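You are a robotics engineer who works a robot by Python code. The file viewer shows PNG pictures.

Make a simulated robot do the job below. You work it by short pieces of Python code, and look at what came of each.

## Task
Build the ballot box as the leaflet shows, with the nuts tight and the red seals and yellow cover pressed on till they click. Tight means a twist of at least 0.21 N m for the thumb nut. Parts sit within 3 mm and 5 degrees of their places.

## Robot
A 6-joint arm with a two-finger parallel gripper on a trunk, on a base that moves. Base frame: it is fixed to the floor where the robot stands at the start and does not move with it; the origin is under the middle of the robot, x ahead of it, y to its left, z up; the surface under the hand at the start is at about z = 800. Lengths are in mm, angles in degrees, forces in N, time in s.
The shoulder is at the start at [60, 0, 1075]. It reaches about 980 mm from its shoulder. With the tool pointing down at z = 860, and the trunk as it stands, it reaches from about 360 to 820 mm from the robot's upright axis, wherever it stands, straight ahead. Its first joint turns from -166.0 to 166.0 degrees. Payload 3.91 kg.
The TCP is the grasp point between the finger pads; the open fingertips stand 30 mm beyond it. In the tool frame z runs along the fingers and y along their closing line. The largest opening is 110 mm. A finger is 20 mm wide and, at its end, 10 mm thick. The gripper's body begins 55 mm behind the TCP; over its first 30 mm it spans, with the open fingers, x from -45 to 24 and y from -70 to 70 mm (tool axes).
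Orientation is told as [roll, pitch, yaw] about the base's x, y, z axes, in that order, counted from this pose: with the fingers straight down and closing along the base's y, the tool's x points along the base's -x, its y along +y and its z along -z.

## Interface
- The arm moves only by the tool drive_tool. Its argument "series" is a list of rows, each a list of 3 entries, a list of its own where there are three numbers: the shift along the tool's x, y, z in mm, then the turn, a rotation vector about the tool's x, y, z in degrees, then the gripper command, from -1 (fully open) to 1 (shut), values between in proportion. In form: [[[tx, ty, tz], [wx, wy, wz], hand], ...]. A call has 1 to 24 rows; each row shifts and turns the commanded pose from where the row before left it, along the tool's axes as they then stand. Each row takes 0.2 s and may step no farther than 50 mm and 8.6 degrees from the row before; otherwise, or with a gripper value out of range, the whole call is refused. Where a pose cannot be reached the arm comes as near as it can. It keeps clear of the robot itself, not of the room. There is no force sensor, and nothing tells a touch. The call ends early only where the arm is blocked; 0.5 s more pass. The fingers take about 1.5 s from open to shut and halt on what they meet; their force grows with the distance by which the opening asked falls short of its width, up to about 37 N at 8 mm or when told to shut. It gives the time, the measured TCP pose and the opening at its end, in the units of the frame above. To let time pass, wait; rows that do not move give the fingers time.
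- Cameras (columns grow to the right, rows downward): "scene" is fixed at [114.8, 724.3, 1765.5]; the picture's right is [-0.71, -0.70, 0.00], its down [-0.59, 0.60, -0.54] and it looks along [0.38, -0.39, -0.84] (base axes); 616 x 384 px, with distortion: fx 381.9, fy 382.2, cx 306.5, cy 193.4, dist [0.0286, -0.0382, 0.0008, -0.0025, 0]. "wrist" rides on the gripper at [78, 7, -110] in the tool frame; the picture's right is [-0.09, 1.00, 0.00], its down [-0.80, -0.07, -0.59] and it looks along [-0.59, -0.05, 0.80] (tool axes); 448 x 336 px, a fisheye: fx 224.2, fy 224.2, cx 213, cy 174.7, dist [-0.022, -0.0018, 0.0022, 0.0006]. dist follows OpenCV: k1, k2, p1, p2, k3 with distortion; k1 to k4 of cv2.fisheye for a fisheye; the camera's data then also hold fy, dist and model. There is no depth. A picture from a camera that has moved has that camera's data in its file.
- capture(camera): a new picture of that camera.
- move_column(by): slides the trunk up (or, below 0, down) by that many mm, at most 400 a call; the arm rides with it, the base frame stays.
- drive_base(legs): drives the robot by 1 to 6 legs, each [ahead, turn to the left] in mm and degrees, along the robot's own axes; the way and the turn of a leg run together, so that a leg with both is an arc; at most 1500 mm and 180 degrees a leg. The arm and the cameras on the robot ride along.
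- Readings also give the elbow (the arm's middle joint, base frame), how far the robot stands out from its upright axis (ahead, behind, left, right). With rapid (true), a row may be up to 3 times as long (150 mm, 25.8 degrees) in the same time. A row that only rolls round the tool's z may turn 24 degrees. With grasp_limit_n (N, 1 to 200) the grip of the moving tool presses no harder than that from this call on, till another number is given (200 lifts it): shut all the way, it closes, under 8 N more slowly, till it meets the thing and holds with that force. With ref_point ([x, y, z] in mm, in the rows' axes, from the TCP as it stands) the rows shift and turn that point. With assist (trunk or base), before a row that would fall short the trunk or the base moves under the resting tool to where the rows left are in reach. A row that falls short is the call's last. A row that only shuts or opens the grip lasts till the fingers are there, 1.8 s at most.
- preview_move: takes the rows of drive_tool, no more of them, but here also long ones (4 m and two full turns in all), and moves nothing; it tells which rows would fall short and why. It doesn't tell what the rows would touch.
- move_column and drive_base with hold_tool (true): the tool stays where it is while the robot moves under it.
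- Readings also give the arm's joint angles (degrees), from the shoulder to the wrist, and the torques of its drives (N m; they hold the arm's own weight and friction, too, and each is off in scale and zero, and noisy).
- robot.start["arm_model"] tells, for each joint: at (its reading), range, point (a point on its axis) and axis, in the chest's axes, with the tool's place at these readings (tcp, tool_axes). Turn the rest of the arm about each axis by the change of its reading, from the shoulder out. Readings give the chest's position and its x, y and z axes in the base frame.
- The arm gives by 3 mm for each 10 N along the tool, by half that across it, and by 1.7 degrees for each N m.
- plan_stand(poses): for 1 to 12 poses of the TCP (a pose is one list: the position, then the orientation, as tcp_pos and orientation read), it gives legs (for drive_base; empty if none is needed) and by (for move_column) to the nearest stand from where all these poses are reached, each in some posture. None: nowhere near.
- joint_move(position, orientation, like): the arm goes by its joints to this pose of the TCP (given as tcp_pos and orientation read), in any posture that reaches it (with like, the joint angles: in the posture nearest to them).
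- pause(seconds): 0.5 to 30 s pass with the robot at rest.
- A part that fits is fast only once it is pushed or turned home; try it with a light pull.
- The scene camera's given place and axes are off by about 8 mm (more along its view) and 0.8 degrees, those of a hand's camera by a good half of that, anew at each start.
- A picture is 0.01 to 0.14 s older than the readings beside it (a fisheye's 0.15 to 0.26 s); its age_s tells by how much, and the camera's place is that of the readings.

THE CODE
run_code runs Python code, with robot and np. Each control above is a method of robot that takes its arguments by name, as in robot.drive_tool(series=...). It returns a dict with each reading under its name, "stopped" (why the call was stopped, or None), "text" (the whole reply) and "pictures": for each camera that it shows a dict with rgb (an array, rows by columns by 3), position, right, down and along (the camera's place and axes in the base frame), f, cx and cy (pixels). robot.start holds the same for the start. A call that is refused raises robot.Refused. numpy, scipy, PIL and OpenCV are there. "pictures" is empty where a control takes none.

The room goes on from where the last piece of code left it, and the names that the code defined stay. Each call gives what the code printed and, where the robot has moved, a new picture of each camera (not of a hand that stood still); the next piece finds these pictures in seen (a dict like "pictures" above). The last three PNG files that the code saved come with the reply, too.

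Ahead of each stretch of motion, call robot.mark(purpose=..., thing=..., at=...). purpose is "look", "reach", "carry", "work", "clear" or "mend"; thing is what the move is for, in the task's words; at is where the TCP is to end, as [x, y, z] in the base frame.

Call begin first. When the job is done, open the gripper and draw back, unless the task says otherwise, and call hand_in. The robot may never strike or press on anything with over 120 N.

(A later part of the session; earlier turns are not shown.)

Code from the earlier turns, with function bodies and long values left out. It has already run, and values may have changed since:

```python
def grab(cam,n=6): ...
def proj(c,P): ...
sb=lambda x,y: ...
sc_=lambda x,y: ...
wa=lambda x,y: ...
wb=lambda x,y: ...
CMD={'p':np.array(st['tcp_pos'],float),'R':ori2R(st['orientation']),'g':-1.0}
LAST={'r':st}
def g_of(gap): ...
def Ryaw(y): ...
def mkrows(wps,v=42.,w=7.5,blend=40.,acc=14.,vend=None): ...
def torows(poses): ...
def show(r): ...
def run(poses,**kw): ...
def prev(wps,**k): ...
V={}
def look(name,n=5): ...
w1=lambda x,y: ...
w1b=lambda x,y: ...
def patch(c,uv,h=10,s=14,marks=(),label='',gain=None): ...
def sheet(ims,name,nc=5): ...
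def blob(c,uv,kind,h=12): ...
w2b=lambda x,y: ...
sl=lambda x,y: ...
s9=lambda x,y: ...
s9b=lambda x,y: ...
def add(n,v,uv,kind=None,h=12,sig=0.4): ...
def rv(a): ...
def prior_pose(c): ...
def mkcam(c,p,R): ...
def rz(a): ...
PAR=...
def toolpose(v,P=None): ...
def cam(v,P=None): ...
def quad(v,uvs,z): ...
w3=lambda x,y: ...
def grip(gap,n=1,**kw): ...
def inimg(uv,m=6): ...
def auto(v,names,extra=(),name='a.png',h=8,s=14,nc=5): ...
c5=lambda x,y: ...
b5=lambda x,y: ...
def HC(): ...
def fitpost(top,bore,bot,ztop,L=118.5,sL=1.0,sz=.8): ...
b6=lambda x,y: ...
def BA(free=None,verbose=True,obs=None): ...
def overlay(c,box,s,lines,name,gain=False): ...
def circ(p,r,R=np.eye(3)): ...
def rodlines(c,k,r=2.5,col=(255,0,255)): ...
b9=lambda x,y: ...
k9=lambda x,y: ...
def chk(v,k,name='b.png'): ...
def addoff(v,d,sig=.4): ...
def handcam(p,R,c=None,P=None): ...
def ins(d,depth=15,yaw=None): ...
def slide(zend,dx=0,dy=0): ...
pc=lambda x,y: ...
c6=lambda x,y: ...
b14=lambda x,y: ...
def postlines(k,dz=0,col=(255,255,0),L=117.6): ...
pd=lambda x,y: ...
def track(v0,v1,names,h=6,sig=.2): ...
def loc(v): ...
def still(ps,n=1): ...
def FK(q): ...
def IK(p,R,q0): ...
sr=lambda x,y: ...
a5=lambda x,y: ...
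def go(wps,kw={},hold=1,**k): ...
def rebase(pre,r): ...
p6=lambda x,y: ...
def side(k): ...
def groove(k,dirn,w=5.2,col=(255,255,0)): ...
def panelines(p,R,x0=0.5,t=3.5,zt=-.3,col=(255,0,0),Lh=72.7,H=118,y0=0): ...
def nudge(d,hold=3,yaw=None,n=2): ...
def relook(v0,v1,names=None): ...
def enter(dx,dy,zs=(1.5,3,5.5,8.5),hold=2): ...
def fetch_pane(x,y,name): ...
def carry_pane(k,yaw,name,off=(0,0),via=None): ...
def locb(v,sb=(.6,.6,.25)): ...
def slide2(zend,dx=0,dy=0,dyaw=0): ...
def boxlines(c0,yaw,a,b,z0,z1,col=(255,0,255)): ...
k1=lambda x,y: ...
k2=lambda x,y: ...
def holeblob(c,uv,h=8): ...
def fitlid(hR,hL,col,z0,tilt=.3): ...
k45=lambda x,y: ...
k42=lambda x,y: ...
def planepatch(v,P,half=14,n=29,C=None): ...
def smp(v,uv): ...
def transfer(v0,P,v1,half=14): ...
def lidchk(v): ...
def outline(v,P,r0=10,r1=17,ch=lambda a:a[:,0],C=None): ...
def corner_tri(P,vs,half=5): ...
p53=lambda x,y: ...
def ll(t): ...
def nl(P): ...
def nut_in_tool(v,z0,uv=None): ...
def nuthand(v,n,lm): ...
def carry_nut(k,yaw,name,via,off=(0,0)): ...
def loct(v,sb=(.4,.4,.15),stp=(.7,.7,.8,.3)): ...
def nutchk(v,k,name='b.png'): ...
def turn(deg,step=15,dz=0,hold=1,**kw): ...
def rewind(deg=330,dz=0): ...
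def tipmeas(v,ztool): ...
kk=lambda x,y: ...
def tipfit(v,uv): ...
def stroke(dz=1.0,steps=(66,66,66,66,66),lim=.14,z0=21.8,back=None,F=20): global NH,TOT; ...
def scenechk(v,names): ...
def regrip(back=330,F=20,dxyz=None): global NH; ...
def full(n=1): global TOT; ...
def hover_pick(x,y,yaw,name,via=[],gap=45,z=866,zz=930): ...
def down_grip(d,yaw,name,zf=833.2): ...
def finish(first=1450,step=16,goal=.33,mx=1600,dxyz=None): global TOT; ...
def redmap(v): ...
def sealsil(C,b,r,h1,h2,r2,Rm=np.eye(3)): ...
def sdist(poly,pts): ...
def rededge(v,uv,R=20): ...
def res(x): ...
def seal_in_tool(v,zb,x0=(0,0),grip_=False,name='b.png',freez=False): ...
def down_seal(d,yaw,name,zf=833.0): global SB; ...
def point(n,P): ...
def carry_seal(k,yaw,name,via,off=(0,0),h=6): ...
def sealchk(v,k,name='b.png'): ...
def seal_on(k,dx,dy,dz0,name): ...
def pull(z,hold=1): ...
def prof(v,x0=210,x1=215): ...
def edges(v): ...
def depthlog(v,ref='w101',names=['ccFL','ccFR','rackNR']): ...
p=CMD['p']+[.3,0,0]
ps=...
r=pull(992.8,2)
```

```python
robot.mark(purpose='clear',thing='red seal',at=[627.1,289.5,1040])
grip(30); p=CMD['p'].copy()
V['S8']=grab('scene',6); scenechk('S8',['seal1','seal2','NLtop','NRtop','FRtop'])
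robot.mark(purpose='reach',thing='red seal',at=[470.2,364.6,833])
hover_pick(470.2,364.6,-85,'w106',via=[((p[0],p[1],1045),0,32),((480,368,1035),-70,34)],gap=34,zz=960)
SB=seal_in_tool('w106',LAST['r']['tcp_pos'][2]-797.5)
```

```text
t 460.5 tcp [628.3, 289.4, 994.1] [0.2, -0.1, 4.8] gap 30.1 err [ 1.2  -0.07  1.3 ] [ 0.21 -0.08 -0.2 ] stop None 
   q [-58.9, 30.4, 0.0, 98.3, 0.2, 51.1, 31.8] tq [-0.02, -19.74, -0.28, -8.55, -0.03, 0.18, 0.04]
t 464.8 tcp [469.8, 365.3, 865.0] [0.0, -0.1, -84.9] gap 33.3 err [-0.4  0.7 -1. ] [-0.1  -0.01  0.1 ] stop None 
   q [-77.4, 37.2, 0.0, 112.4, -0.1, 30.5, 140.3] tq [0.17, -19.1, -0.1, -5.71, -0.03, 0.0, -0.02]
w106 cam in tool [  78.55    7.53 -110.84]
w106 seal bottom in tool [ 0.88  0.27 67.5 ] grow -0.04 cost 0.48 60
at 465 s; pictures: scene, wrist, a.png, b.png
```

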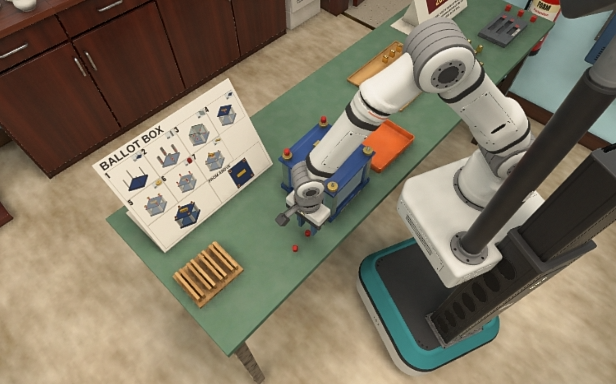

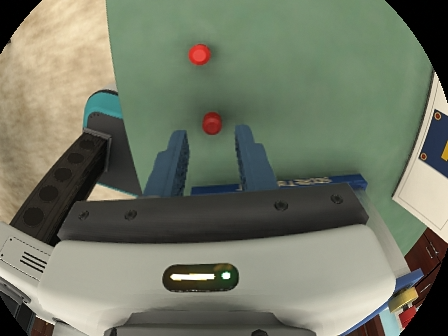

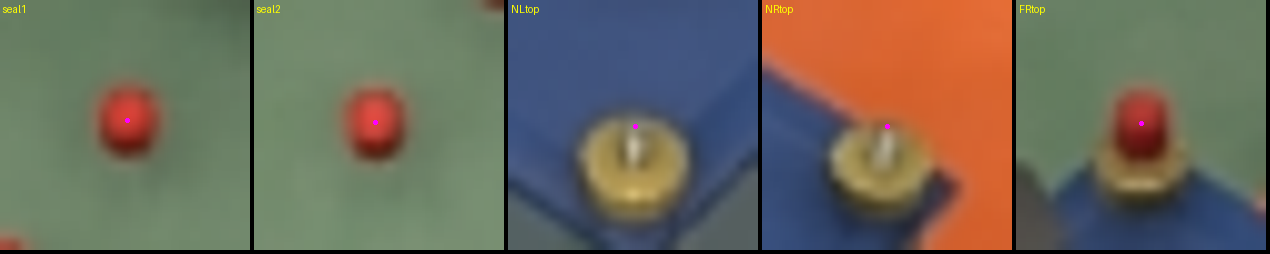

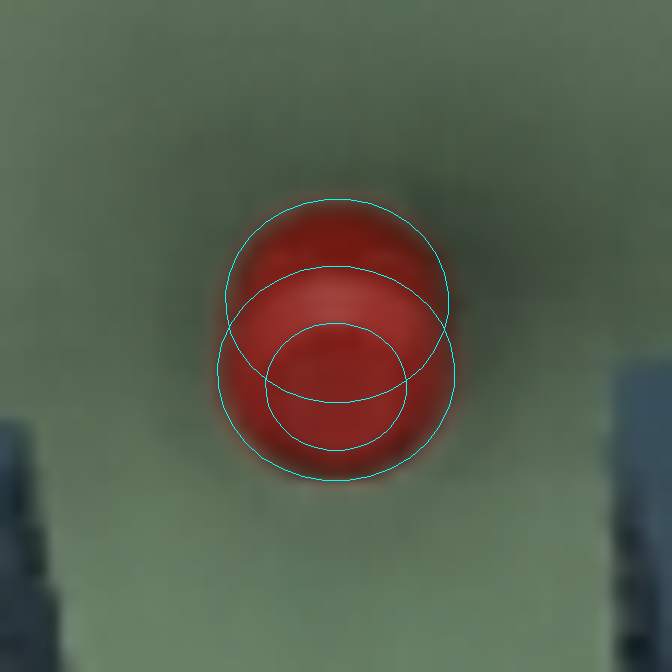

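```python
def down_seal(d,yaw,name,zf=833.0):
    global SB
    p=CMD['p']+CMD['R']@np.array([d[0],d[1],0])
    ps=[(np.array([p[0],p[1],z]),Ryaw(yaw),g_of(g)) for z,g in ((858,34),(846,32),(837,30),(zf,28),(zf,28))]
    run(ps); grip(0,grasp_limit_n=36); look(name,4)
    SB=seal_in_tool(name,LAST['r']['tcp_pos'][2]-797.5,grip_=True,name='c.png')
down_seal((.6,.2),-85,'w107',zf=833.3)
p=CMD['p'].copy()
if abs(SB[0])<4 and 14<LAST['r']['finger_gap']<17:
    carry_seal('NL',-95,'w108',[((p[0],p[1],950),None),((p[0],p[1]-5,1042),-92)])
    auto('w108',['seal2'],['NLnut','FLnut','tcFL','tcNL','ccFL','ccFR','ccNR','ccNL','leafBR','rackNR'])
```

```text
t 466.0 tcp [470.5, 365.9, 833.2] [0.1, 0.0, -84.9] gap 28.1 err [ 0.15  0.68 -0.1 ] [ 0.01 -0.1   0.1 ] stop None 
   q [-77.4, 41.1, 0.0, 112.0, -0.2, 26.9, 140.4] tq [-0.17, -20.57, -0.18, -5.76, 0.02, 0.01, 0.04]
t 466.8 tcp [470.3, 365.0, 835.3] [0.1, 0.0, -84.9] gap 15.2 err [-0.05 -0.22  2.  ] [ 0.01 -0.1   0.1 ] stop None 
   q [-77.4, 40.9, 0.0, 112.1, -0.2, 27.0, 140.4] tq [0.03, -19.65, 0.02, -5.61, 0.0, -0.03, 0.02]
w107 cam in tool [  78.8     8.23 -108.69]
w107 seal bottom in tool [-0.15  0.05 37.8 ] grow 0.03 cost 0.4 30
T [ 467.23  276.94 1006.55]
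t 470.3 tcp [467.6, 277.6, 1011.1] [0.2, -0.1, -94.8] gap 15.1 err [ 0.37  0.66 -1.45] [-0.12 -0.19  0.2 ] stop None 
   q [-70.9, 14.0, 0.0, 121.2, -0.2, 44.7, 143.7] tq [-0.27, -14.16, -0.13, -7.82, 0.01, 0.14, -0.01]
w108 cam in tool [  79.78    7.42 -110.21]
seal2 out
at 470 s; pictures: scene, wrist, c.png, a.png
```

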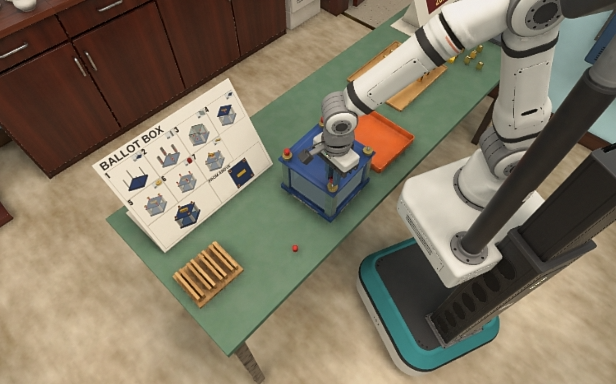

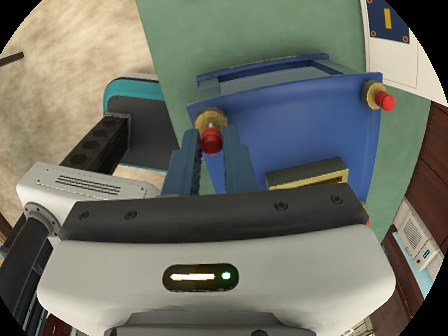

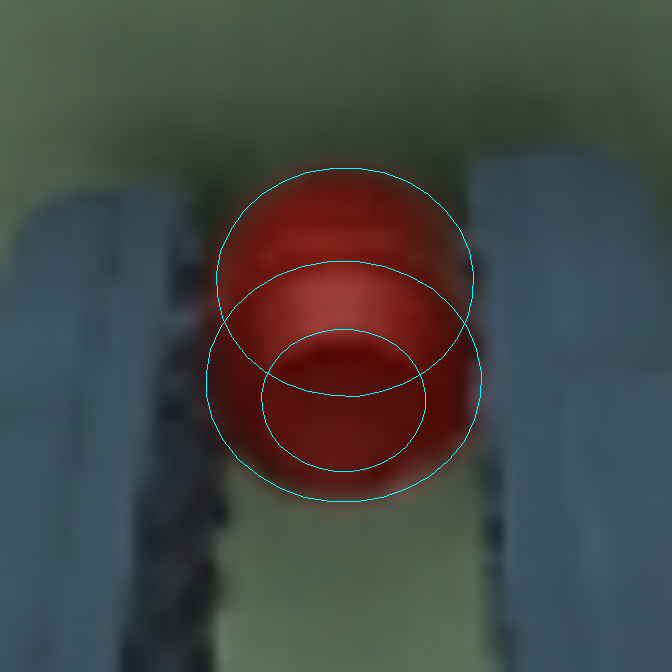

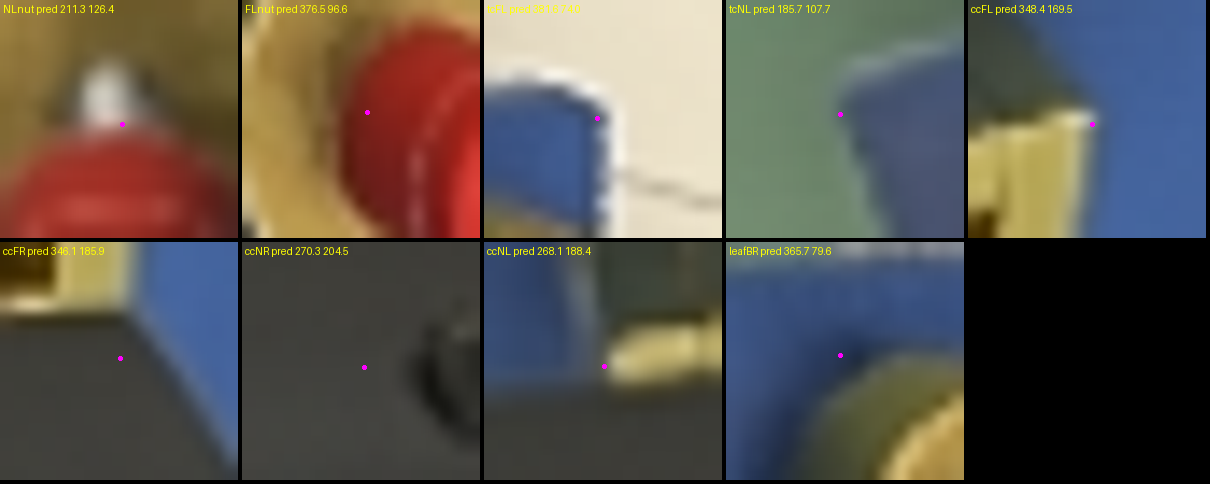

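```python
SB=seal_in_tool('w107',36.6,grip_=True,name='c.png')
addoff('w108',{'NLnut':(-.7,-1.0),'ccFL':(.4,-1.1)},sig=.35); addoff('w108',{'tcNL':(-.3,-1.3),'tcFL':(.6,-1.2)},sig=.5)
loct('w108'); d=sealchk('w108','NL')
```

```text
w107 seal bottom in tool [ 0.48  0.11 36.6 ] grow -0.09 cost 0.39 30
cost 45.51774785134603 434
v_w108 [ 0.3  -1.03 -0.22 -0.03  0.01 -0.07] +- [0.51 0.57 0.84 0.15 0.14 0.22]
base [553.28 203.46   4.56  79.94  79.99 813.45 968.75] +- [0.39 0.39 0.14 0.   0.   0.   0.  ]
top [553.77 203.59 940.24   4.71] +- [0.57 0.58 0.72 0.23]
{}
tool [ 467.76  277.03 1011.38] [  0.07  -0.06 -95.01] cmd [ 467.23  276.94 1012.55]
d [-0.72 -0.62 -6.03]
at 470 s; pictures: c.png, b.png
```

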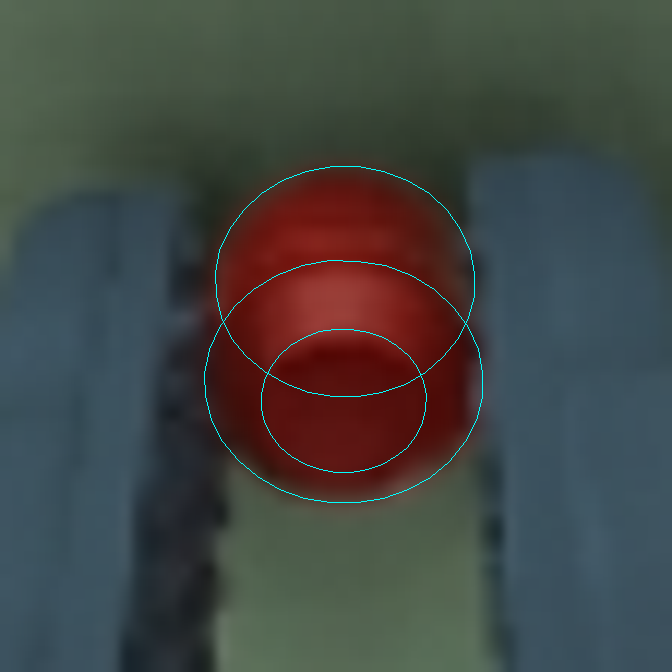

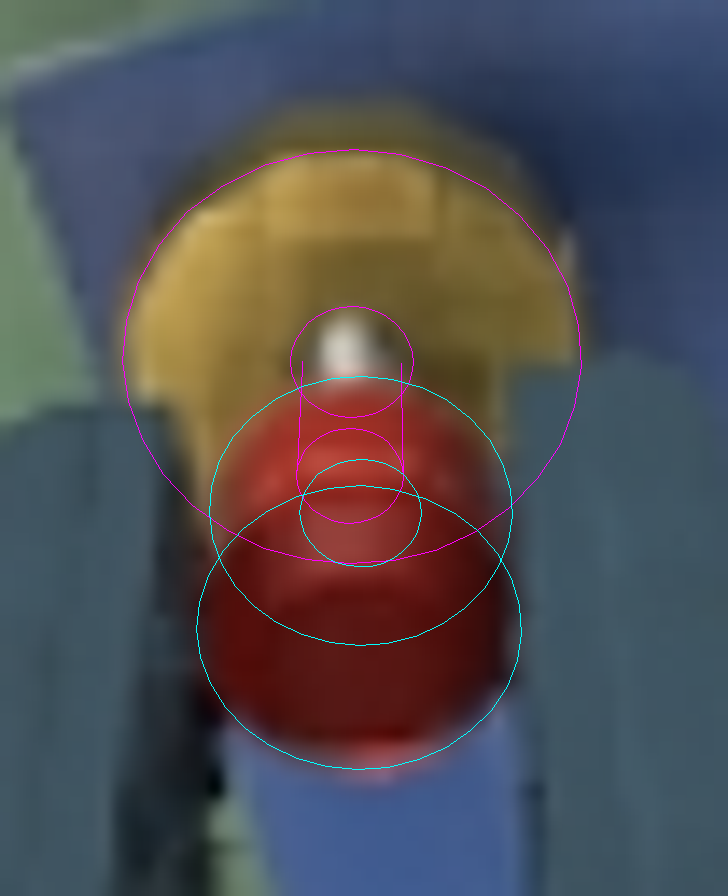

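```python
t0=-14.4; L=.42; LM=['ccFL','tcNL','tcFL']
r=enter(-.5,-.4,zs=(1.7,4,7,9.5,11.3),hold=1); depthlog('s0','w108',LM)
if r['tcp_pos'][2]<1003:
    robot.mark(purpose='work',thing='red seal',at=[467,276.5,996.5])
    r=nudge((0,0,-5),hold=1,n=2); depthlog('s1','s0',LM)
    r=nudge((0,0,-7),hold=1,n=3); depthlog('s2','s0',LM)
sheet([patch(V[u],(212,133),24,8,label=u,gain=True) for u in ('s0','s1','s2')],'b.png',5)
```

```text
t 471.6 tcp [466.9, 277.0, 1003.3] [0.1, -0.1, -94.8] gap 15.1 err [0.17 0.46 2.05] [-0.11 -0.09  0.2 ] stop None 
   q [-70.8, 15.0, 0.0, 121.8, -0.2, 43.1, 143.6] tq [-0.18, -13.85, -0.12, -7.76, -0.01, 0.03, 0.0]
s0 cam in tool [  79.81    8.83 -109.82]
ccFL [ 0.86 -0.91]; tcNL [-0.58 -2.06]; tcFL [ 0.5  -1.59]; 
   ==> cmd z 1001.3 F~ 1.3 vis [ 467.74  275.84 1002.4 ] [112.78 128.34 152.67] sep 39.89
Traceback (most recent call last):
  File "code183", line 7, in <module>
    sheet([patch(V[u],(212,133),24,8,label=u,gain=True) for u in ('s0','s1','s2')],'b.png',5)
                 ~^^^
KeyError: 's1'
at 472 s; pictures: scene, wrist
```

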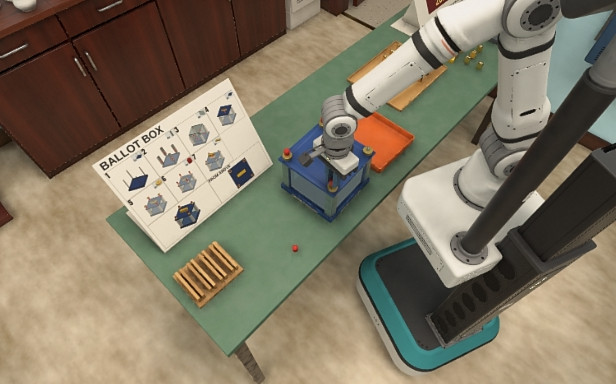

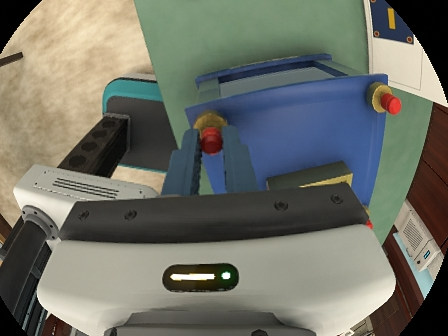

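```python
robot.mark(purpose='work',thing='red seal',at=[467,276.5,996.5])
r=nudge((0,0,-6.3),hold=1,n=3); depthlog('s1','s0',LM)
if r['tcp_pos'][2]<1000.5:
    r=nudge((0,0,-7),hold=1,n=3); depthlog('s2','s0',LM)
    sheet([patch(V[u],(212,133),24,8,label=u,gain=True) for u in ('s0','s1','s2')],'b.png',5)
```

```text
t 472.5 tcp [465.9, 277.7, 998.1] [0.2, 0.0, -94.8] gap 15.1 err [-0.83  1.16  3.15] [-0.02 -0.2   0.2 ] stop None 
   q [-71.0, 15.4, 0.0, 122.1, -0.3, 42.4, 143.9] tq [0.16, -10.91, 0.12, -5.47, 0.13, -0.17, -0.01]
s1 cam in tool [  78.68    7.62 -109.47]
ccFL [-0.45 -0.92]; tcNL [-1.21 -1.24]; tcFL [-0.26 -1.59]; 
   ==> cmd z 995.0 F~ 8.3 vis [466.9  276.84 997.84] [115.44 128.34 152.67] sep 37.23
t 473.4 tcp [466.4, 277.8, 997.8] [0.5, 0.2, -94.9] gap 15.1 err [-0.33  1.26  9.85] [ 0.16 -0.52  0.1 ] stop None 
   q [-70.9, 15.5, 0.0, 122.2, -0.3, 42.0, 143.8] tq [-0.17, -4.83, -0.2, -0.54, 0.28, 0.2, 0.01]
s2 cam in tool [  77.98    9.27 -110.55]
ccFL [ 1.31 -0.51]; tcNL [-0.2  -1.42]; tcFL [ 1.4  -1.07]; 
   ==> cmd z 988.0 F~ 22.8 vis [467.03 276.04 996.71] [116.62 128.34 152.67] sep 36.05
at 473 s; pictures: scene, wrist, b.png
```

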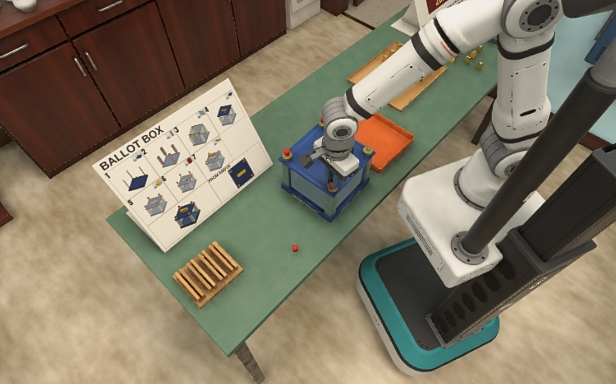

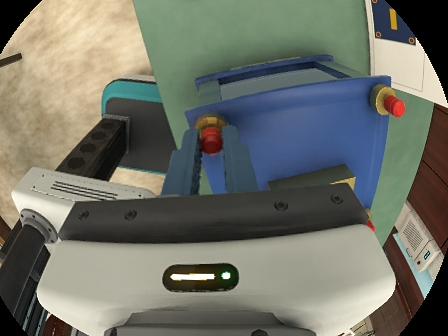

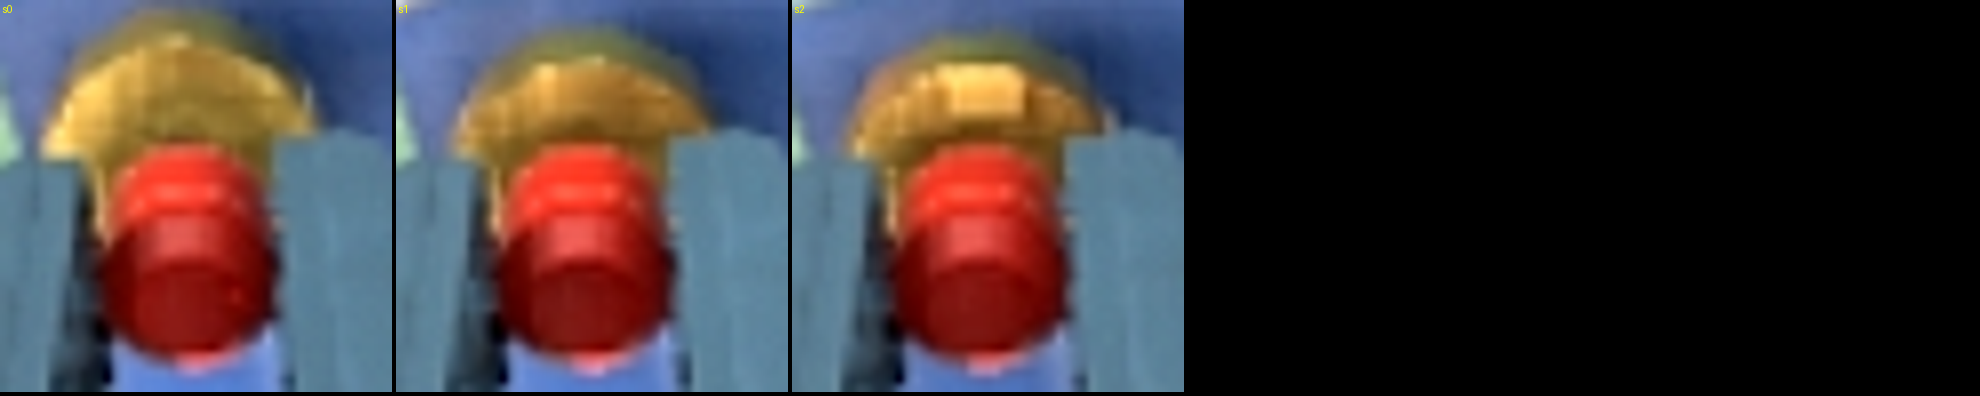

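```python
def Fz(): return (LAST['r']['joint torques'][1]-t0)/L
def pulltest(z,k,name,ref,goal=4.0):
    pull(z,1); f=Fz(); print('F',round(f,1))
    if f>-2.8: nudge((0,0,(goal+f)/k),hold=1,n=2)
    depthlog(name,ref,LM)
pulltest(997.2,2.6,'s3','s0')
```

```text
t 474.7 tcp [466.5, 278.0, 997.8] [0.3, 0.0, -94.8] gap 15.1 err [-0.23  1.46  0.6 ] [-0.03 -0.3   0.2 ] stop None 
   q [-71.0, 15.3, 0.0, 122.3, -0.4, 42.2, 144.0] tq [-1.66, -13.43, 0.02, -6.07, 0.45, 0.5, 0.08]
F 2.3
t 475.4 tcp [466.5, 277.9, 997.8] [0.2, 0.0, -94.8] gap 15.1 err [-0.23  1.36 -1.83] [-0.02 -0.2   0.2 ] stop None 
   q [-70.9, 15.3, 0.0, 122.3, -0.2, 42.2, 143.7] tq [-0.45, -15.46, -0.24, -7.15, 0.08, 0.62, 0.0]
s3 cam in tool [  77.92    8.09 -109.57]
ccFL [ 0.45 -1.1 ]; tcNL [-0.99 -1.67]; tcFL [ 0.71 -1.37]; 
   ==> cmd z 999.6 F~ -2.5 vis [467.22 276.16 996.71] [116.62 128.34 152.67] sep 36.05
at 475 s; pictures: scene, wrist
```

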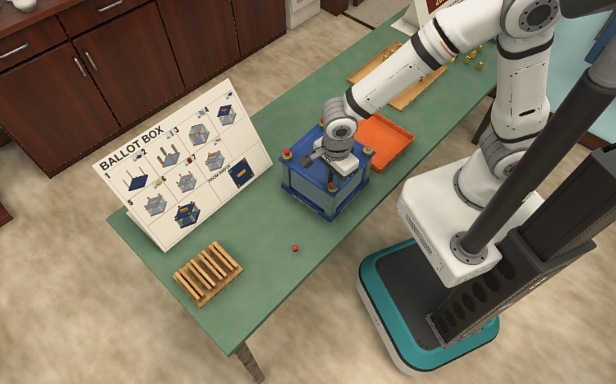

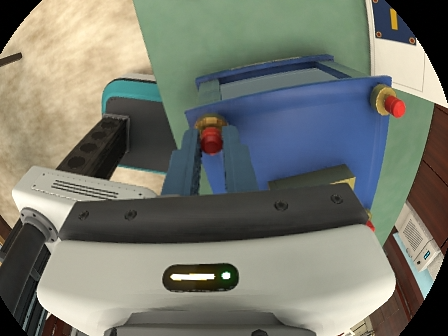

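```python
nudge((0,0,.9),hold=1,n=1); depthlog('s4','s0',LM)
```

```text
t 475.9 tcp [467.4, 277.0, 1001.6] [0.2, 0.0, -94.8] gap 15.1 err [0.67 0.46 1.07] [-0.02 -0.2   0.2 ] stop None 
   q [-70.9, 15.0, 0.0, 122.2, -0.3, 42.6, 143.8] tq [-0.35, -13.64, -0.11, -7.04, -0.05, 0.27, 0.05]
s4 cam in tool [  77.84    5.99 -108.68]
ccFL [1.59 1.86]; tcNL [-1.28  0.92]; tcFL [2.63 0.5 ]; 
   ==> cmd z 1000.5 F~ 1.8 vis [467.18 276.39 996.96] [116.62 128.25 152.67] sep 36.05
at 476 s; pictures: scene, wrist
```

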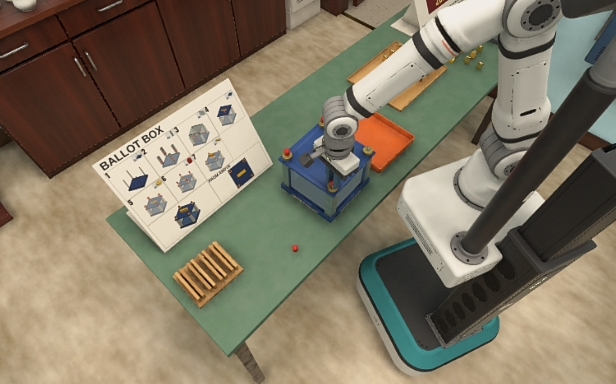

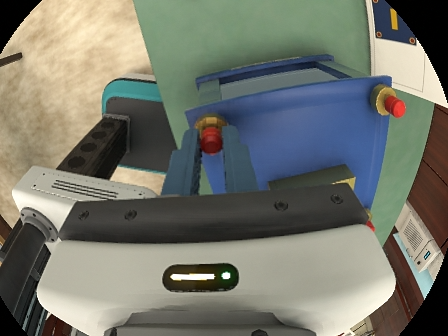

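```python
def side(v,k,zs,gain=False,s=16,h=24):
    t=point(k+'top',PAR); f=point(k+'nut',PAR); uv=proj(cam(v),(t+f)/2)[0].round().astype(int); col=(255,0,255); cy=(0,255,255)
    b=np.array([t[0],t[1],zs or 0]); Ls=[(circ(f,13.5),col),(circ(f-[0,0,13.2],13.5),col)]
    Ls+=[(circ(b,8),cy),(circ(b+[0,0,12.9],8),cy),(circ(b+[0,0,14.9],4.7),cy)] if zs else [(circ(t,2),cy),(circ(f,3.6),col)]
    return overlay(cam(v),(uv[0]-h,uv[1]-h,uv[0]+h,uv[1]+h),s,Ls,None,gain)
sheet([side('w98','FR',959.75,s=13),side('w105','FR',959.75,s=13),side('w108','FL',959.75,s=13),side('s3','FL',959.75,s=13),side('w91','NR',None,s=13),side('w95','NR',None,s=13)],'a.png',3)
```

```text
at 476 s; pictures: a.png
```

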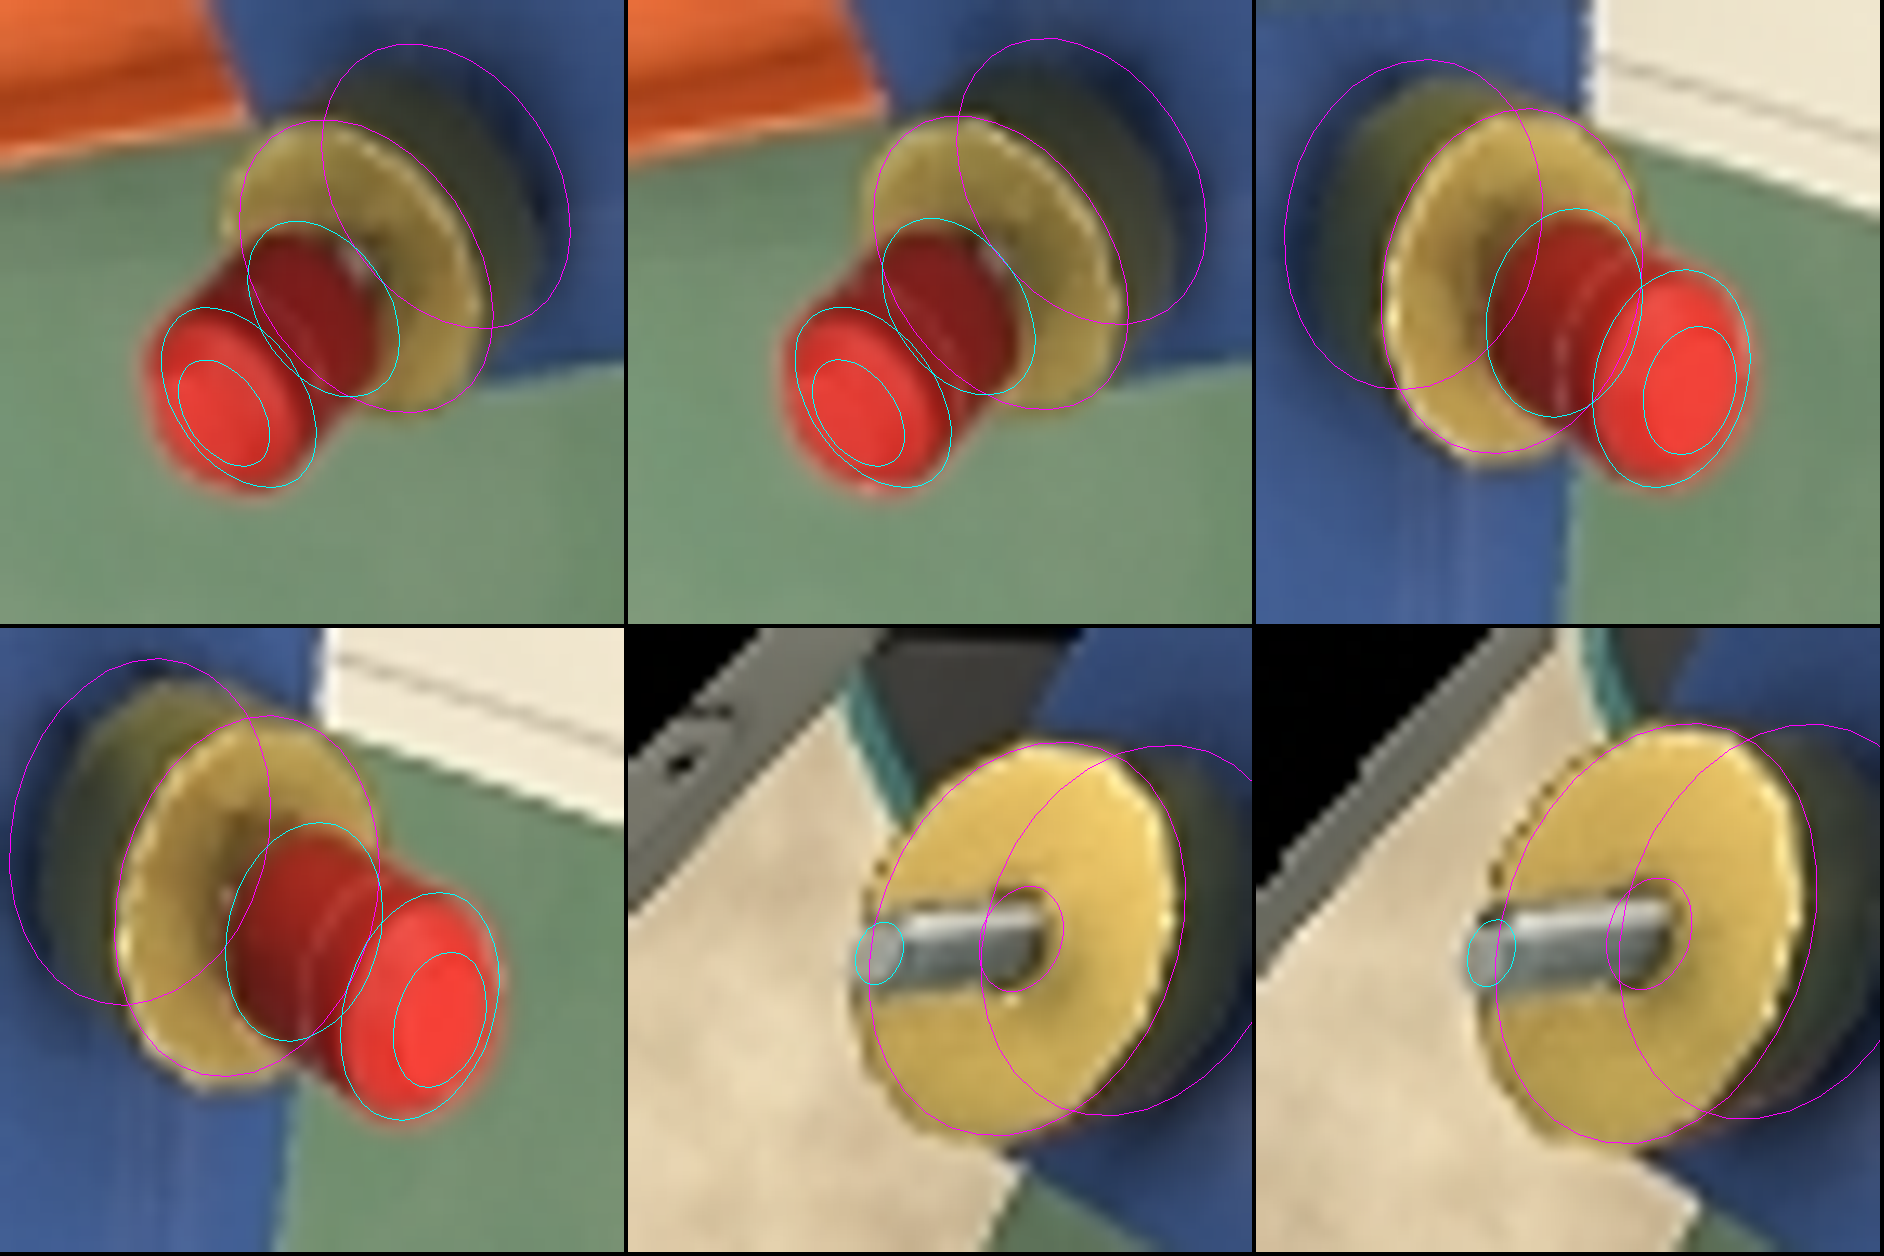

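```python
robot.mark(purpose='mend',thing='red seal',at=[466.8,276.6,996.7])
p=CMD['p']+[.1,0,0]; ps=[(np.array([p[0],p[1],z]),CMD['R'],CMD['g']) for z in (1004,1011,1018,1022,1022,1017,1011,1007,1004,1001.5,999,997,997)]
r=run(ps); depthlog('s5','s0',LM)
if r['tcp_pos'][2]<1000.5:
    r=nudge((0,0,-8.5),hold=1,n=4); depthlog('s6','s0',LM)
    pull(999.2,2); depthlog('s7','s0',LM)
```

```text
t 478.6 tcp [466.7, 277.4, 998.7] [0.2, -0.1, -94.8] gap 15.1 err [-0.13  0.86  1.7 ] [-0.12 -0.19  0.2 ] stop None 
   q [-70.9, 15.3, 0.0, 122.1, -0.3, 42.6, 143.8] tq [-0.18, -13.57, 0.03, -7.34, 0.07, -0.07, 0.0]
s5 cam in tool [  78.52    8.03 -110.31]
ccFL [ 0.33 -1.2 ]; tcNL [-0.08 -2.32]; tcFL [ 0.39 -1.43]; 
   ==> cmd z 997.0 F~ 2.0 vis [466.79 275.84 998.94] [115.54 128.34 152.67] sep 37.13
t 479.7 tcp [465.4, 277.9, 997.9] [0.4, 0.2, -94.9] gap 15.1 err [-1.43  1.36  9.4 ] [ 0.16 -0.42  0.1 ] stop None 
   q [-70.9, 15.5, 0.0, 122.2, -0.3, 42.0, 143.8] tq [-0.93, -4.78, -0.03, -0.85, 0.14, 0.06, 0.0]
s6 cam in tool [  76.99    9.25 -108.97]
ccFL [ 0.02 -0.16]; tcNL [-0.99 -0.9 ]; tcFL [ 0.34 -0.68]; 
   ==> cmd z 988.5 F~ 22.9 vis [467.06 276.09 996.73] [116.62 128.34 152.67] sep 36.05
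t 481.2 tcp [466.4, 277.1, 1001.6] [0.3, 0.0, -94.9] gap 15.1 err [-0.43  0.56  2.4 ] [-0.03 -0.3   0.1 ] stop None 
   q [-70.9, 15.1, 0.0, 122.0, -0.2, 42.8, 143.7] tq [-0.35, -14.13, -0.03, -7.43, -0.11, -0.03, 0.06]
s7 cam in tool [  77.48    8.78 -109.36]
ccFL [1.56 2.27]; tcNL [-0.95  1.47]; tcFL [2.43 0.88]; 
   ==> cmd z 999.2 F~ 0.6 vis [467.45 276.63 997.5 ] [116.62 128.34 152.67] sep 36.05
at 481 s; pictures: scene, wrist
```

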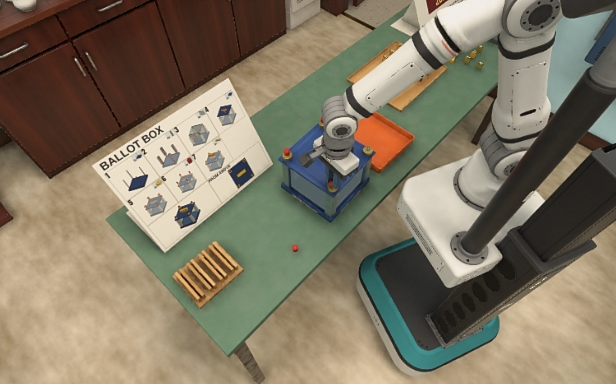

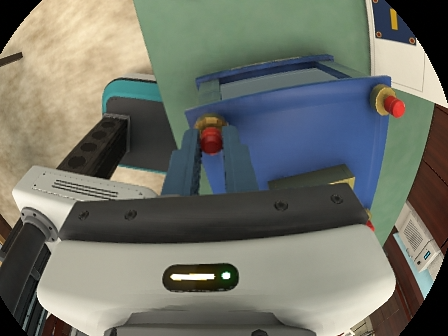

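```python
p=CMD['p'].copy(); ps=[(np.array([p[0],p[1],z]),CMD['R'],CMD['g']) for z in (1004,1011,1018,1020,1016,1011,1007,1004,1001,998,995,992,989.5,989.5)]
r=run(ps); depthlog('s8','s0',LM)
if r['tcp_pos'][2]<1000:
    ps=[(np.array([p[0],p[1],z]),CMD['R'],CMD['g']) for z in (993,995.5)]; run(ps); grip(26)
    ps=[(np.array([p[0],p[1]+.4,z]),CMD['R'],g_of(26)) for z in (1001,1009,1014,1015)]; run(ps); look('s9',4); grip(0); look('s10',3)
    sheet([patch(V[u],(212,133),30,9,label=u) for u in ('s8','s9','s10')],'b.png',5)
```

```text
t 484.2 tcp [467.1, 277.4, 997.5] [0.3, -0.1, -94.9] gap 15.1 err [0.27 0.86 8.  ] [-0.13 -0.29  0.1 ] stop None 
   q [-70.9, 15.7, 0.0, 122.0, -0.2, 42.4, 143.7] tq [-0.42, -5.9, -0.2, -3.57, 0.09, -0.91, 0.0]
s8 cam in tool [  77.56    7.16 -109.7 ]
ccFL [ 0.12 -0.74]; tcNL [-0.74 -1.21]; tcFL [ 0.64 -0.78]; 
   ==> cmd z 989.5 F~ 20.2 vis [467.21 276.21 996.65] [116.62 128.34 152.67] sep 36.05
t 484.8 tcp [467.1, 277.4, 997.5] [0.3, 0.0, -94.9] gap 15.1 err [0.27 0.86 2.  ] [-0.03 -0.3   0.1 ] stop None 
   q [-70.9, 15.4, 0.0, 122.1, -0.2, 42.4, 143.7] tq [-0.28, -13.46, -0.28, -6.72, 0.01, 0.05, 0.02]
t 485.4 tcp [466.6, 276.4, 997.3] [0.2, -0.1, -94.9] gap 26.0 err [-0.23 -0.14  1.8 ] [-0.12 -0.19  0.1 ] stop None 
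   q [-70.9, 15.5, 0.0, 122.2, -0.2, 42.2, 143.7] tq [-0.12, -14.01, -0.29, -7.27, -0.09, -0.03, 0.04]
t 486.5 tcp [467.0, 278.7, 1016.9] [0.3, 0.0, -94.9] gap 26.0 err [0.17 1.76 1.9 ] [-0.03 -0.3   0.1 ] stop None 
   q [-70.9, 13.5, 0.0, 121.0, -0.2, 45.4, 143.7] tq [-0.01, -13.58, -0.28, -7.92, -0.03, 0.16, 0.04]
s9 cam in tool [  76.78    7.54 -109.66]
t 487.3 tcp [466.9, 278.7, 1016.8] [0.3, 0.0, -94.9] gap 0.0 err [0.07 1.76 1.8 ] [-0.03 -0.3   0.1 ] stop None 
   q [-70.9, 13.5, 0.0, 121.0, -0.2, 45.3, 143.7] tq [0.2, -13.55, -0.18, -7.67, 0.0, 0.06, 0.0]
s10 cam in tool [  76.88    7.53 -109.76]
at 487 s; pictures: scene, wrist
```

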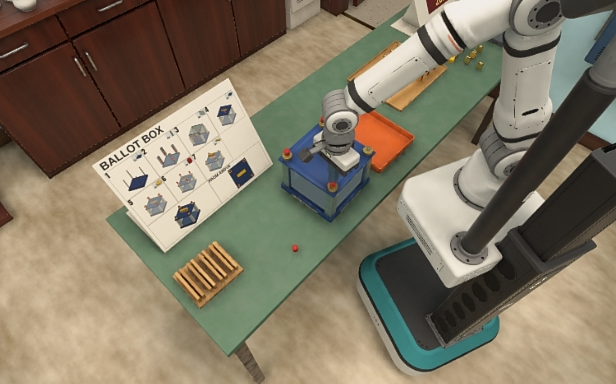

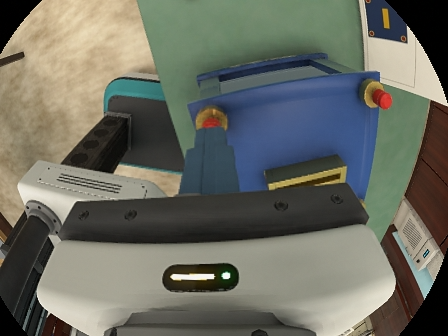

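```python
t0=-13.8
robot.mark(purpose='work',thing='red seal',at=[466.8,276.6,1008])
r=enter(0,-.6,zs=(3,6,9,11.5),hold=1); depthlog('t1','w108',LM)
for i,dz in enumerate((6,5,5)):
    r=nudge((0,0,-dz),hold=1,n=2); depthlog('t%d'%(i+2),'t1',LM)
    if Fz()>45: break
sheet([patch(V[u],(212,125),22,9,label=u) for u in ('t1','t2','t3','t4') if u in V],'b.png',5)
```

```text
t 488.4 tcp [466.7, 277.4, 1008.8] [0.4, 0.1, -94.9] gap 0.0 err [-0.13  1.06  5.3 ] [ 0.07 -0.41  0.1 ] stop None 
   q [-70.9, 14.3, 0.0, 121.7, -0.3, 43.9, 143.7] tq [-0.41, -9.42, -0.16, -4.23, 0.17, 0.04, -0.01]
t1 cam in tool [  77.98    7.85 -110.71]
ccFL [ 1.3  -0.38]; tcNL [-0.26 -1.46]; tcFL [ 1.18 -1.27]; 
   ==> cmd z 1003.5 F~ 10.4 vis [ 466.7   275.76 1007.67] [110.52 131.3  158.48] sep 47.97
t 489.1 tcp [466.6, 277.5, 1008.7] [0.4, 0.1, -94.9] gap 0.0 err [-0.23  1.16 11.2 ] [ 0.07 -0.41  0.1 ] stop None 
   q [-70.9, 14.4, 0.0, 121.7, -0.3, 43.6, 143.7] tq [-0.55, -2.37, -0.07, 0.14, 0.07, -0.26, 0.08]
t2 cam in tool [  76.5     6.97 -109.62]
ccFL [ 0.65 -0.31]; tcNL [-0.51 -1.26]; tcFL [ 0.63 -0.57]; 
   ==> cmd z 997.5 F~ 27.2 vis [ 466.57  275.41 1007.47] [110.42 131.1  151.49] sep 41.07
t 489.8 tcp [466.7, 277.5, 1008.6] [0.5, 0.2, -94.9] gap 0.0 err [-0.13  1.16 16.1 ] [ 0.16 -0.52  0.1 ] stop None 
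   q [-70.9, 14.5, 0.0, 121.5, -0.3, 43.6, 143.8] tq [-0.4, 2.69, -0.03, 2.16, 0.19, -1.04, 0.04]
t3 cam in tool [  76.58    7.07 -109.48]
ccFL [ 0.69 -0.31]; tcNL [-0.26 -0.7 ]; tcFL [ 0.47 -0.31]; 
   ==> cmd z 992.5 F~ 39.3 vis [ 466.46  275.91 1007.54] [114.55 130.61 153.07] sep 38.51
t 490.5 tcp [466.6, 277.3, 1008.6] [0.6, 0.5, -95.0] gap 0.0 err [-0.23  0.96 21.1 ] [ 0.45 -0.64 -0.  ] stop None 
   q [-70.9, 14.5, 0.0, 121.6, -0.3, 43.3, 143.8] tq [-0.75, 6.48, -0.11, 6.13, 0.19, -0.7, 0.07]
t4 cam in tool [  77.82    6.56 -109.06]
ccFL [ 0.43 -0.8 ]; tcNL [-0.77 -1.07]; tcFL [ 0.32 -1.06]; 
   ==> cmd z 987.5 F~ 48.3 vis [ 466.62  275.93 1007.44] [110.52 131.1  154.25] sep 43.73
at 491 s; pictures: scene, wrist
```

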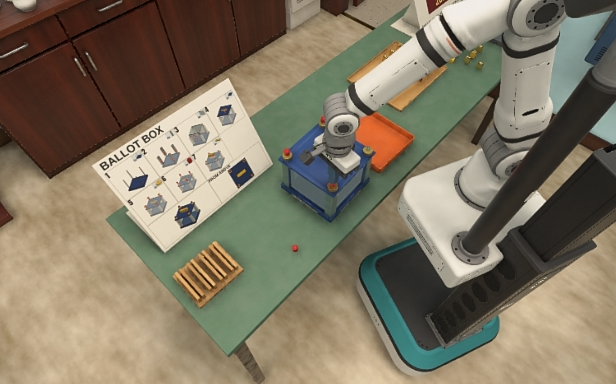

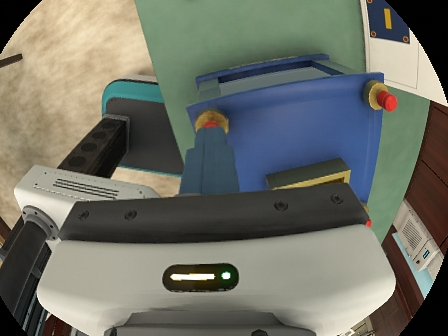

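```python
p=CMD['p'].copy()
ps=[(np.array([p[0],p[1],z]),CMD['R'],CMD['g']) for z in (994,1002,1008,1010.5)]; run(ps); grip(26)
ps=[(np.array([p[0],p[1],z]),CMD['R'],g_of(26)) for z in (1005,998,994.5,993.5)]; run(ps); grip(0); depthlog('u0','s0',LM); z0=LAST['r']['tcp_pos'][2]
for i,dz in enumerate((2.2,1.5,1.5)):
    r=nudge((0,0,dz),hold=2,n=1); depthlog('u%d'%(i+1),'s0',LM)
    if r['tcp_pos'][2]>z0+2: break
```

```text
t 491.8 tcp [465.9, 277.4, 1011.8] [0.2, 0.0, -94.9] gap 0.0 err [-0.93  1.06  1.3 ] [-0.02 -0.2   0.1 ] stop None 
   q [-70.9, 13.9, 0.0, 121.5, -0.2, 44.5, 143.7] tq [-0.48, -13.64, -0.14, -7.94, -0.05, 0.07, 0.04]
t 492.6 tcp [466.2, 277.2, 1012.2] [0.2, 0.0, -94.9] gap 25.9 err [-0.63  0.86  1.7 ] [-0.02 -0.2   0.1 ] stop None 
   q [-70.8, 13.9, 0.0, 121.5, -0.2, 44.5, 143.6] tq [-0.39, -13.47, 0.15, -7.82, 0.04, -0.01, 0.0]
t 493.7 tcp [467.2, 277.9, 993.9] [0.1, -0.1, -94.9] gap 25.9 err [0.37 1.56 0.4 ] [-0.11 -0.09  0.1 ] stop None 
   q [-70.9, 15.6, 0.0, 122.4, -0.2, 41.9, 143.8] tq [0.29, -14.63, -0.12, -7.24, 0.01, -0.08, -0.02]
t 494.4 tcp [466.9, 278.1, 994.6] [0.2, 0.0, -94.9] gap 14.9 err [0.07 1.76 1.1 ] [-0.02 -0.2   0.1 ] stop None 
   q [-70.9, 15.7, 0.0, 122.4, -0.2, 41.9, 143.8] tq [-0.87, -13.86, 0.23, -6.83, 0.16, 0.3, 0.07]
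u0 cam in tool [  78.86    7.07 -109.28]
ccFL [ 0.58 -1.48]; tcNL [-0.78 -2.89]; tcFL [ 0.77 -2.1 ]; 
   ==> cmd z 993.5 F~ -0.1 vis [467.03 275.92 993.76] [117.8  129.53 155.43] sep 37.63
t 495.1 tcp [467.0, 278.1, 994.6] [0.1, -0.1, -94.9] gap 14.8 err [ 0.17  1.76 -1.1 ] [-0.11 -0.09  0.1 ] stop None 
   q [-70.9, 15.7, 0.0, 122.3, -0.2, 42.0, 143.6] tq [0.09, -16.04, -0.2, -9.28, 0.01, 0.03, 0.0]
u1 cam in tool [  78.78    6.97 -109.33]
ccFL [ 0.56 -1.62]; tcNL [-0.76 -2.81]; tcFL [ 0.56 -2.16]; 
   ==> cmd z 995.7 F~ -5.3 vis [467.07 276.02 993.88] [117.8  129.53 155.43] sep 37.63
t 495.8 tcp [467.4, 278.7, 996.8] [0.2, 0.0, -94.9] gap 14.8 err [ 0.57  2.36 -0.4 ] [-0.02 -0.2   0.1 ] stop None 
   q [-70.9, 15.4, 0.0, 122.2, -0.2, 42.3, 143.7] tq [-0.28, -13.67, -0.24, -7.32, -0.02, 0.07, 0.07]
u2 cam in tool [  77.52    7.89 -109.37]
ccFL [ 0.27 -2.22]; tcNL [ 0.14 -2.64]; tcFL [ 0.06 -2.19]; 
   ==> cmd z 997.2 F~ 0.3 vis [467.31 276.54 997.33] [116.52 129.53 155.43] sep 38.91
at 496 s; pictures: scene, wrist
```

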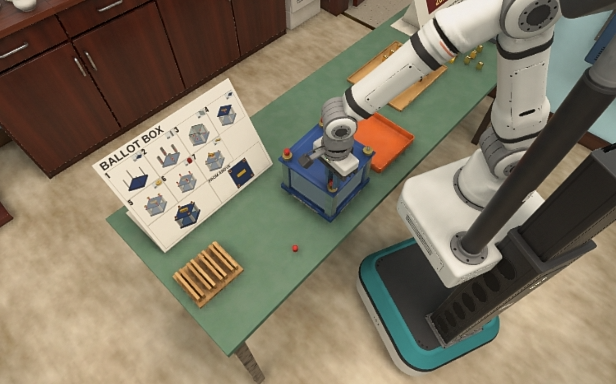

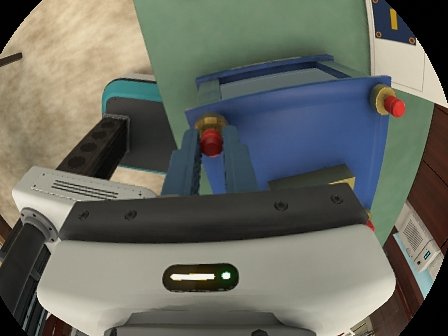

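```python
robot.mark(purpose='mend',thing='red seal',at=[466.8,276.4,994])
p=CMD['p'].copy(); ps=[(np.array([p[0],p[1],z]),CMD['R'],CMD['g']) for z in (1001,1008,1015,1018,1014,1009,1004,1001,998,995,992,989,986,985.5)]
r=run(ps); depthlog('u3','s0',LM)
if r['tcp_pos'][2]<996.5:
    pull(993.3,1); f=Fz(); print('F',f)
    if f>-2.8: nudge((0,0,min(2.0,(3.8+f)/2.4)),hold=2,n=1)
    depthlog('u4','s0',LM)
```

```text
t 498.7 tcp [467.9, 277.1, 994.2] [0.3, 0.1, -94.9] gap 14.8 err [1.07 0.76 8.7 ] [ 0.07 -0.31  0.1 ] stop None 
   q [-70.9, 15.9, 0.0, 122.3, -0.3, 41.7, 143.8] tq [-0.56, -5.7, -0.14, -1.73, -0.03, -0.24, 0.1]
u3 cam in tool [  78.47    7.51 -109.33]
ccFL [ 0.92 -0.54]; tcNL [ 1.1  -1.81]; tcFL [ 1.33 -0.61]; 
   ==> cmd z 985.5 F~ 19.3 vis [467.05 276.11 993.74] [117.8  129.53 155.43] sep 37.63
t 500.0 tcp [468.0, 277.1, 994.2] [0.2, -0.1, -94.9] gap 14.8 err [1.17 0.76 0.9 ] [-0.12 -0.19  0.1 ] stop None 
   q [-70.9, 15.7, 0.0, 122.3, -0.2, 41.9, 143.8] tq [-0.51, -12.36, -0.4, -6.5, 0.0, -0.07, 0.02]
F 3.428571428571432
t 500.7 tcp [468.0, 277.1, 994.3] [0.0, -0.1, -94.9] gap 14.8 err [ 1.17  0.76 -1.  ] [-0.1   0.01  0.1 ] stop None 
   q [-70.8, 15.7, 0.0, 122.3, 0.0, 42.0, 143.5] tq [0.71, -14.77, 0.11, -7.73, -0.55, 0.18, 0.02]
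u4 cam in tool [  77.63    6.28 -110.04]
ccFL [ 0.53 -0.48]; tcNL [ 0.19 -1.2 ]; tcFL [ 0.56 -0.64]; 
   ==> cmd z 995.3 F~ -2.3 vis [467.17 276.01 994.02] [117.8  129.53 155.43] sep 37.63
at 501 s; pictures: scene, wrist
```

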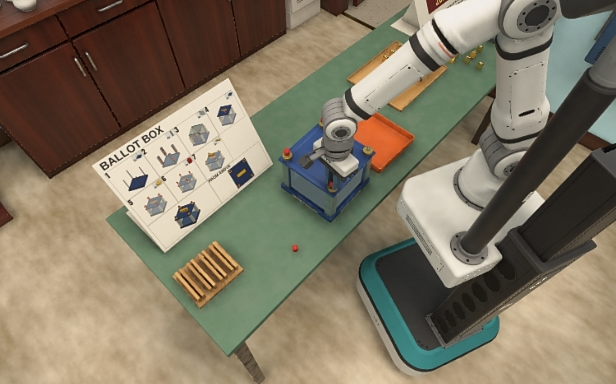

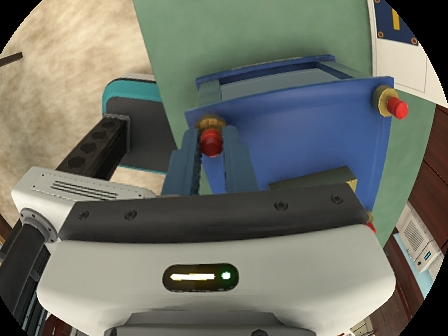

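```python
robot.mark(purpose='clear',thing='red seal',at=[466.8,276.4,1035])
grip(30); p=CMD['p'].copy()
robot.mark(purpose='reach',thing='red seal',at=[461.5,423.3,833])
hover_pick(461.5,422.8,-92,'w109',via=[((p[0],p[1],1040),None,32),((462,400,1025),-93,34)],gap=34,zz=950)
SB=seal_in_tool('w109',LAST['r']['tcp_pos'][2]-797.5)
```

```text
t 501.5 tcp [468.5, 276.6, 997.0] [0.0, -0.1, -94.9] gap 29.7 err [1.67 0.26 1.7 ] [-0.1   0.01  0.1 ] stop None 
   q [-70.6, 15.5, 0.0, 122.2, 0.0, 42.3, 143.4] tq [-0.51, -13.57, 0.28, -7.6, -0.08, 0.06, 0.06]
t 504.4 tcp [462.2, 425.0, 865.8] [0.1, 0.1, -92.1] gap 34.1 err [ 0.7  2.2 -0.2] [ 0.1 -0.1 -0.1] stop None 
   q [-81.7, 41.2, 0.0, 103.4, 0.0, 35.3, 151.6] tq [-0.04, -22.18, -0.01, -6.37, 0.04, -0.02, -0.01]
w109 cam in tool [  79.42    7.59 -109.65]
w109 seal bottom in tool [-0.77 -0.62 68.3 ] grow 0.12 cost 0.29 60
at 504 s; pictures: scene, wrist, b.png
```

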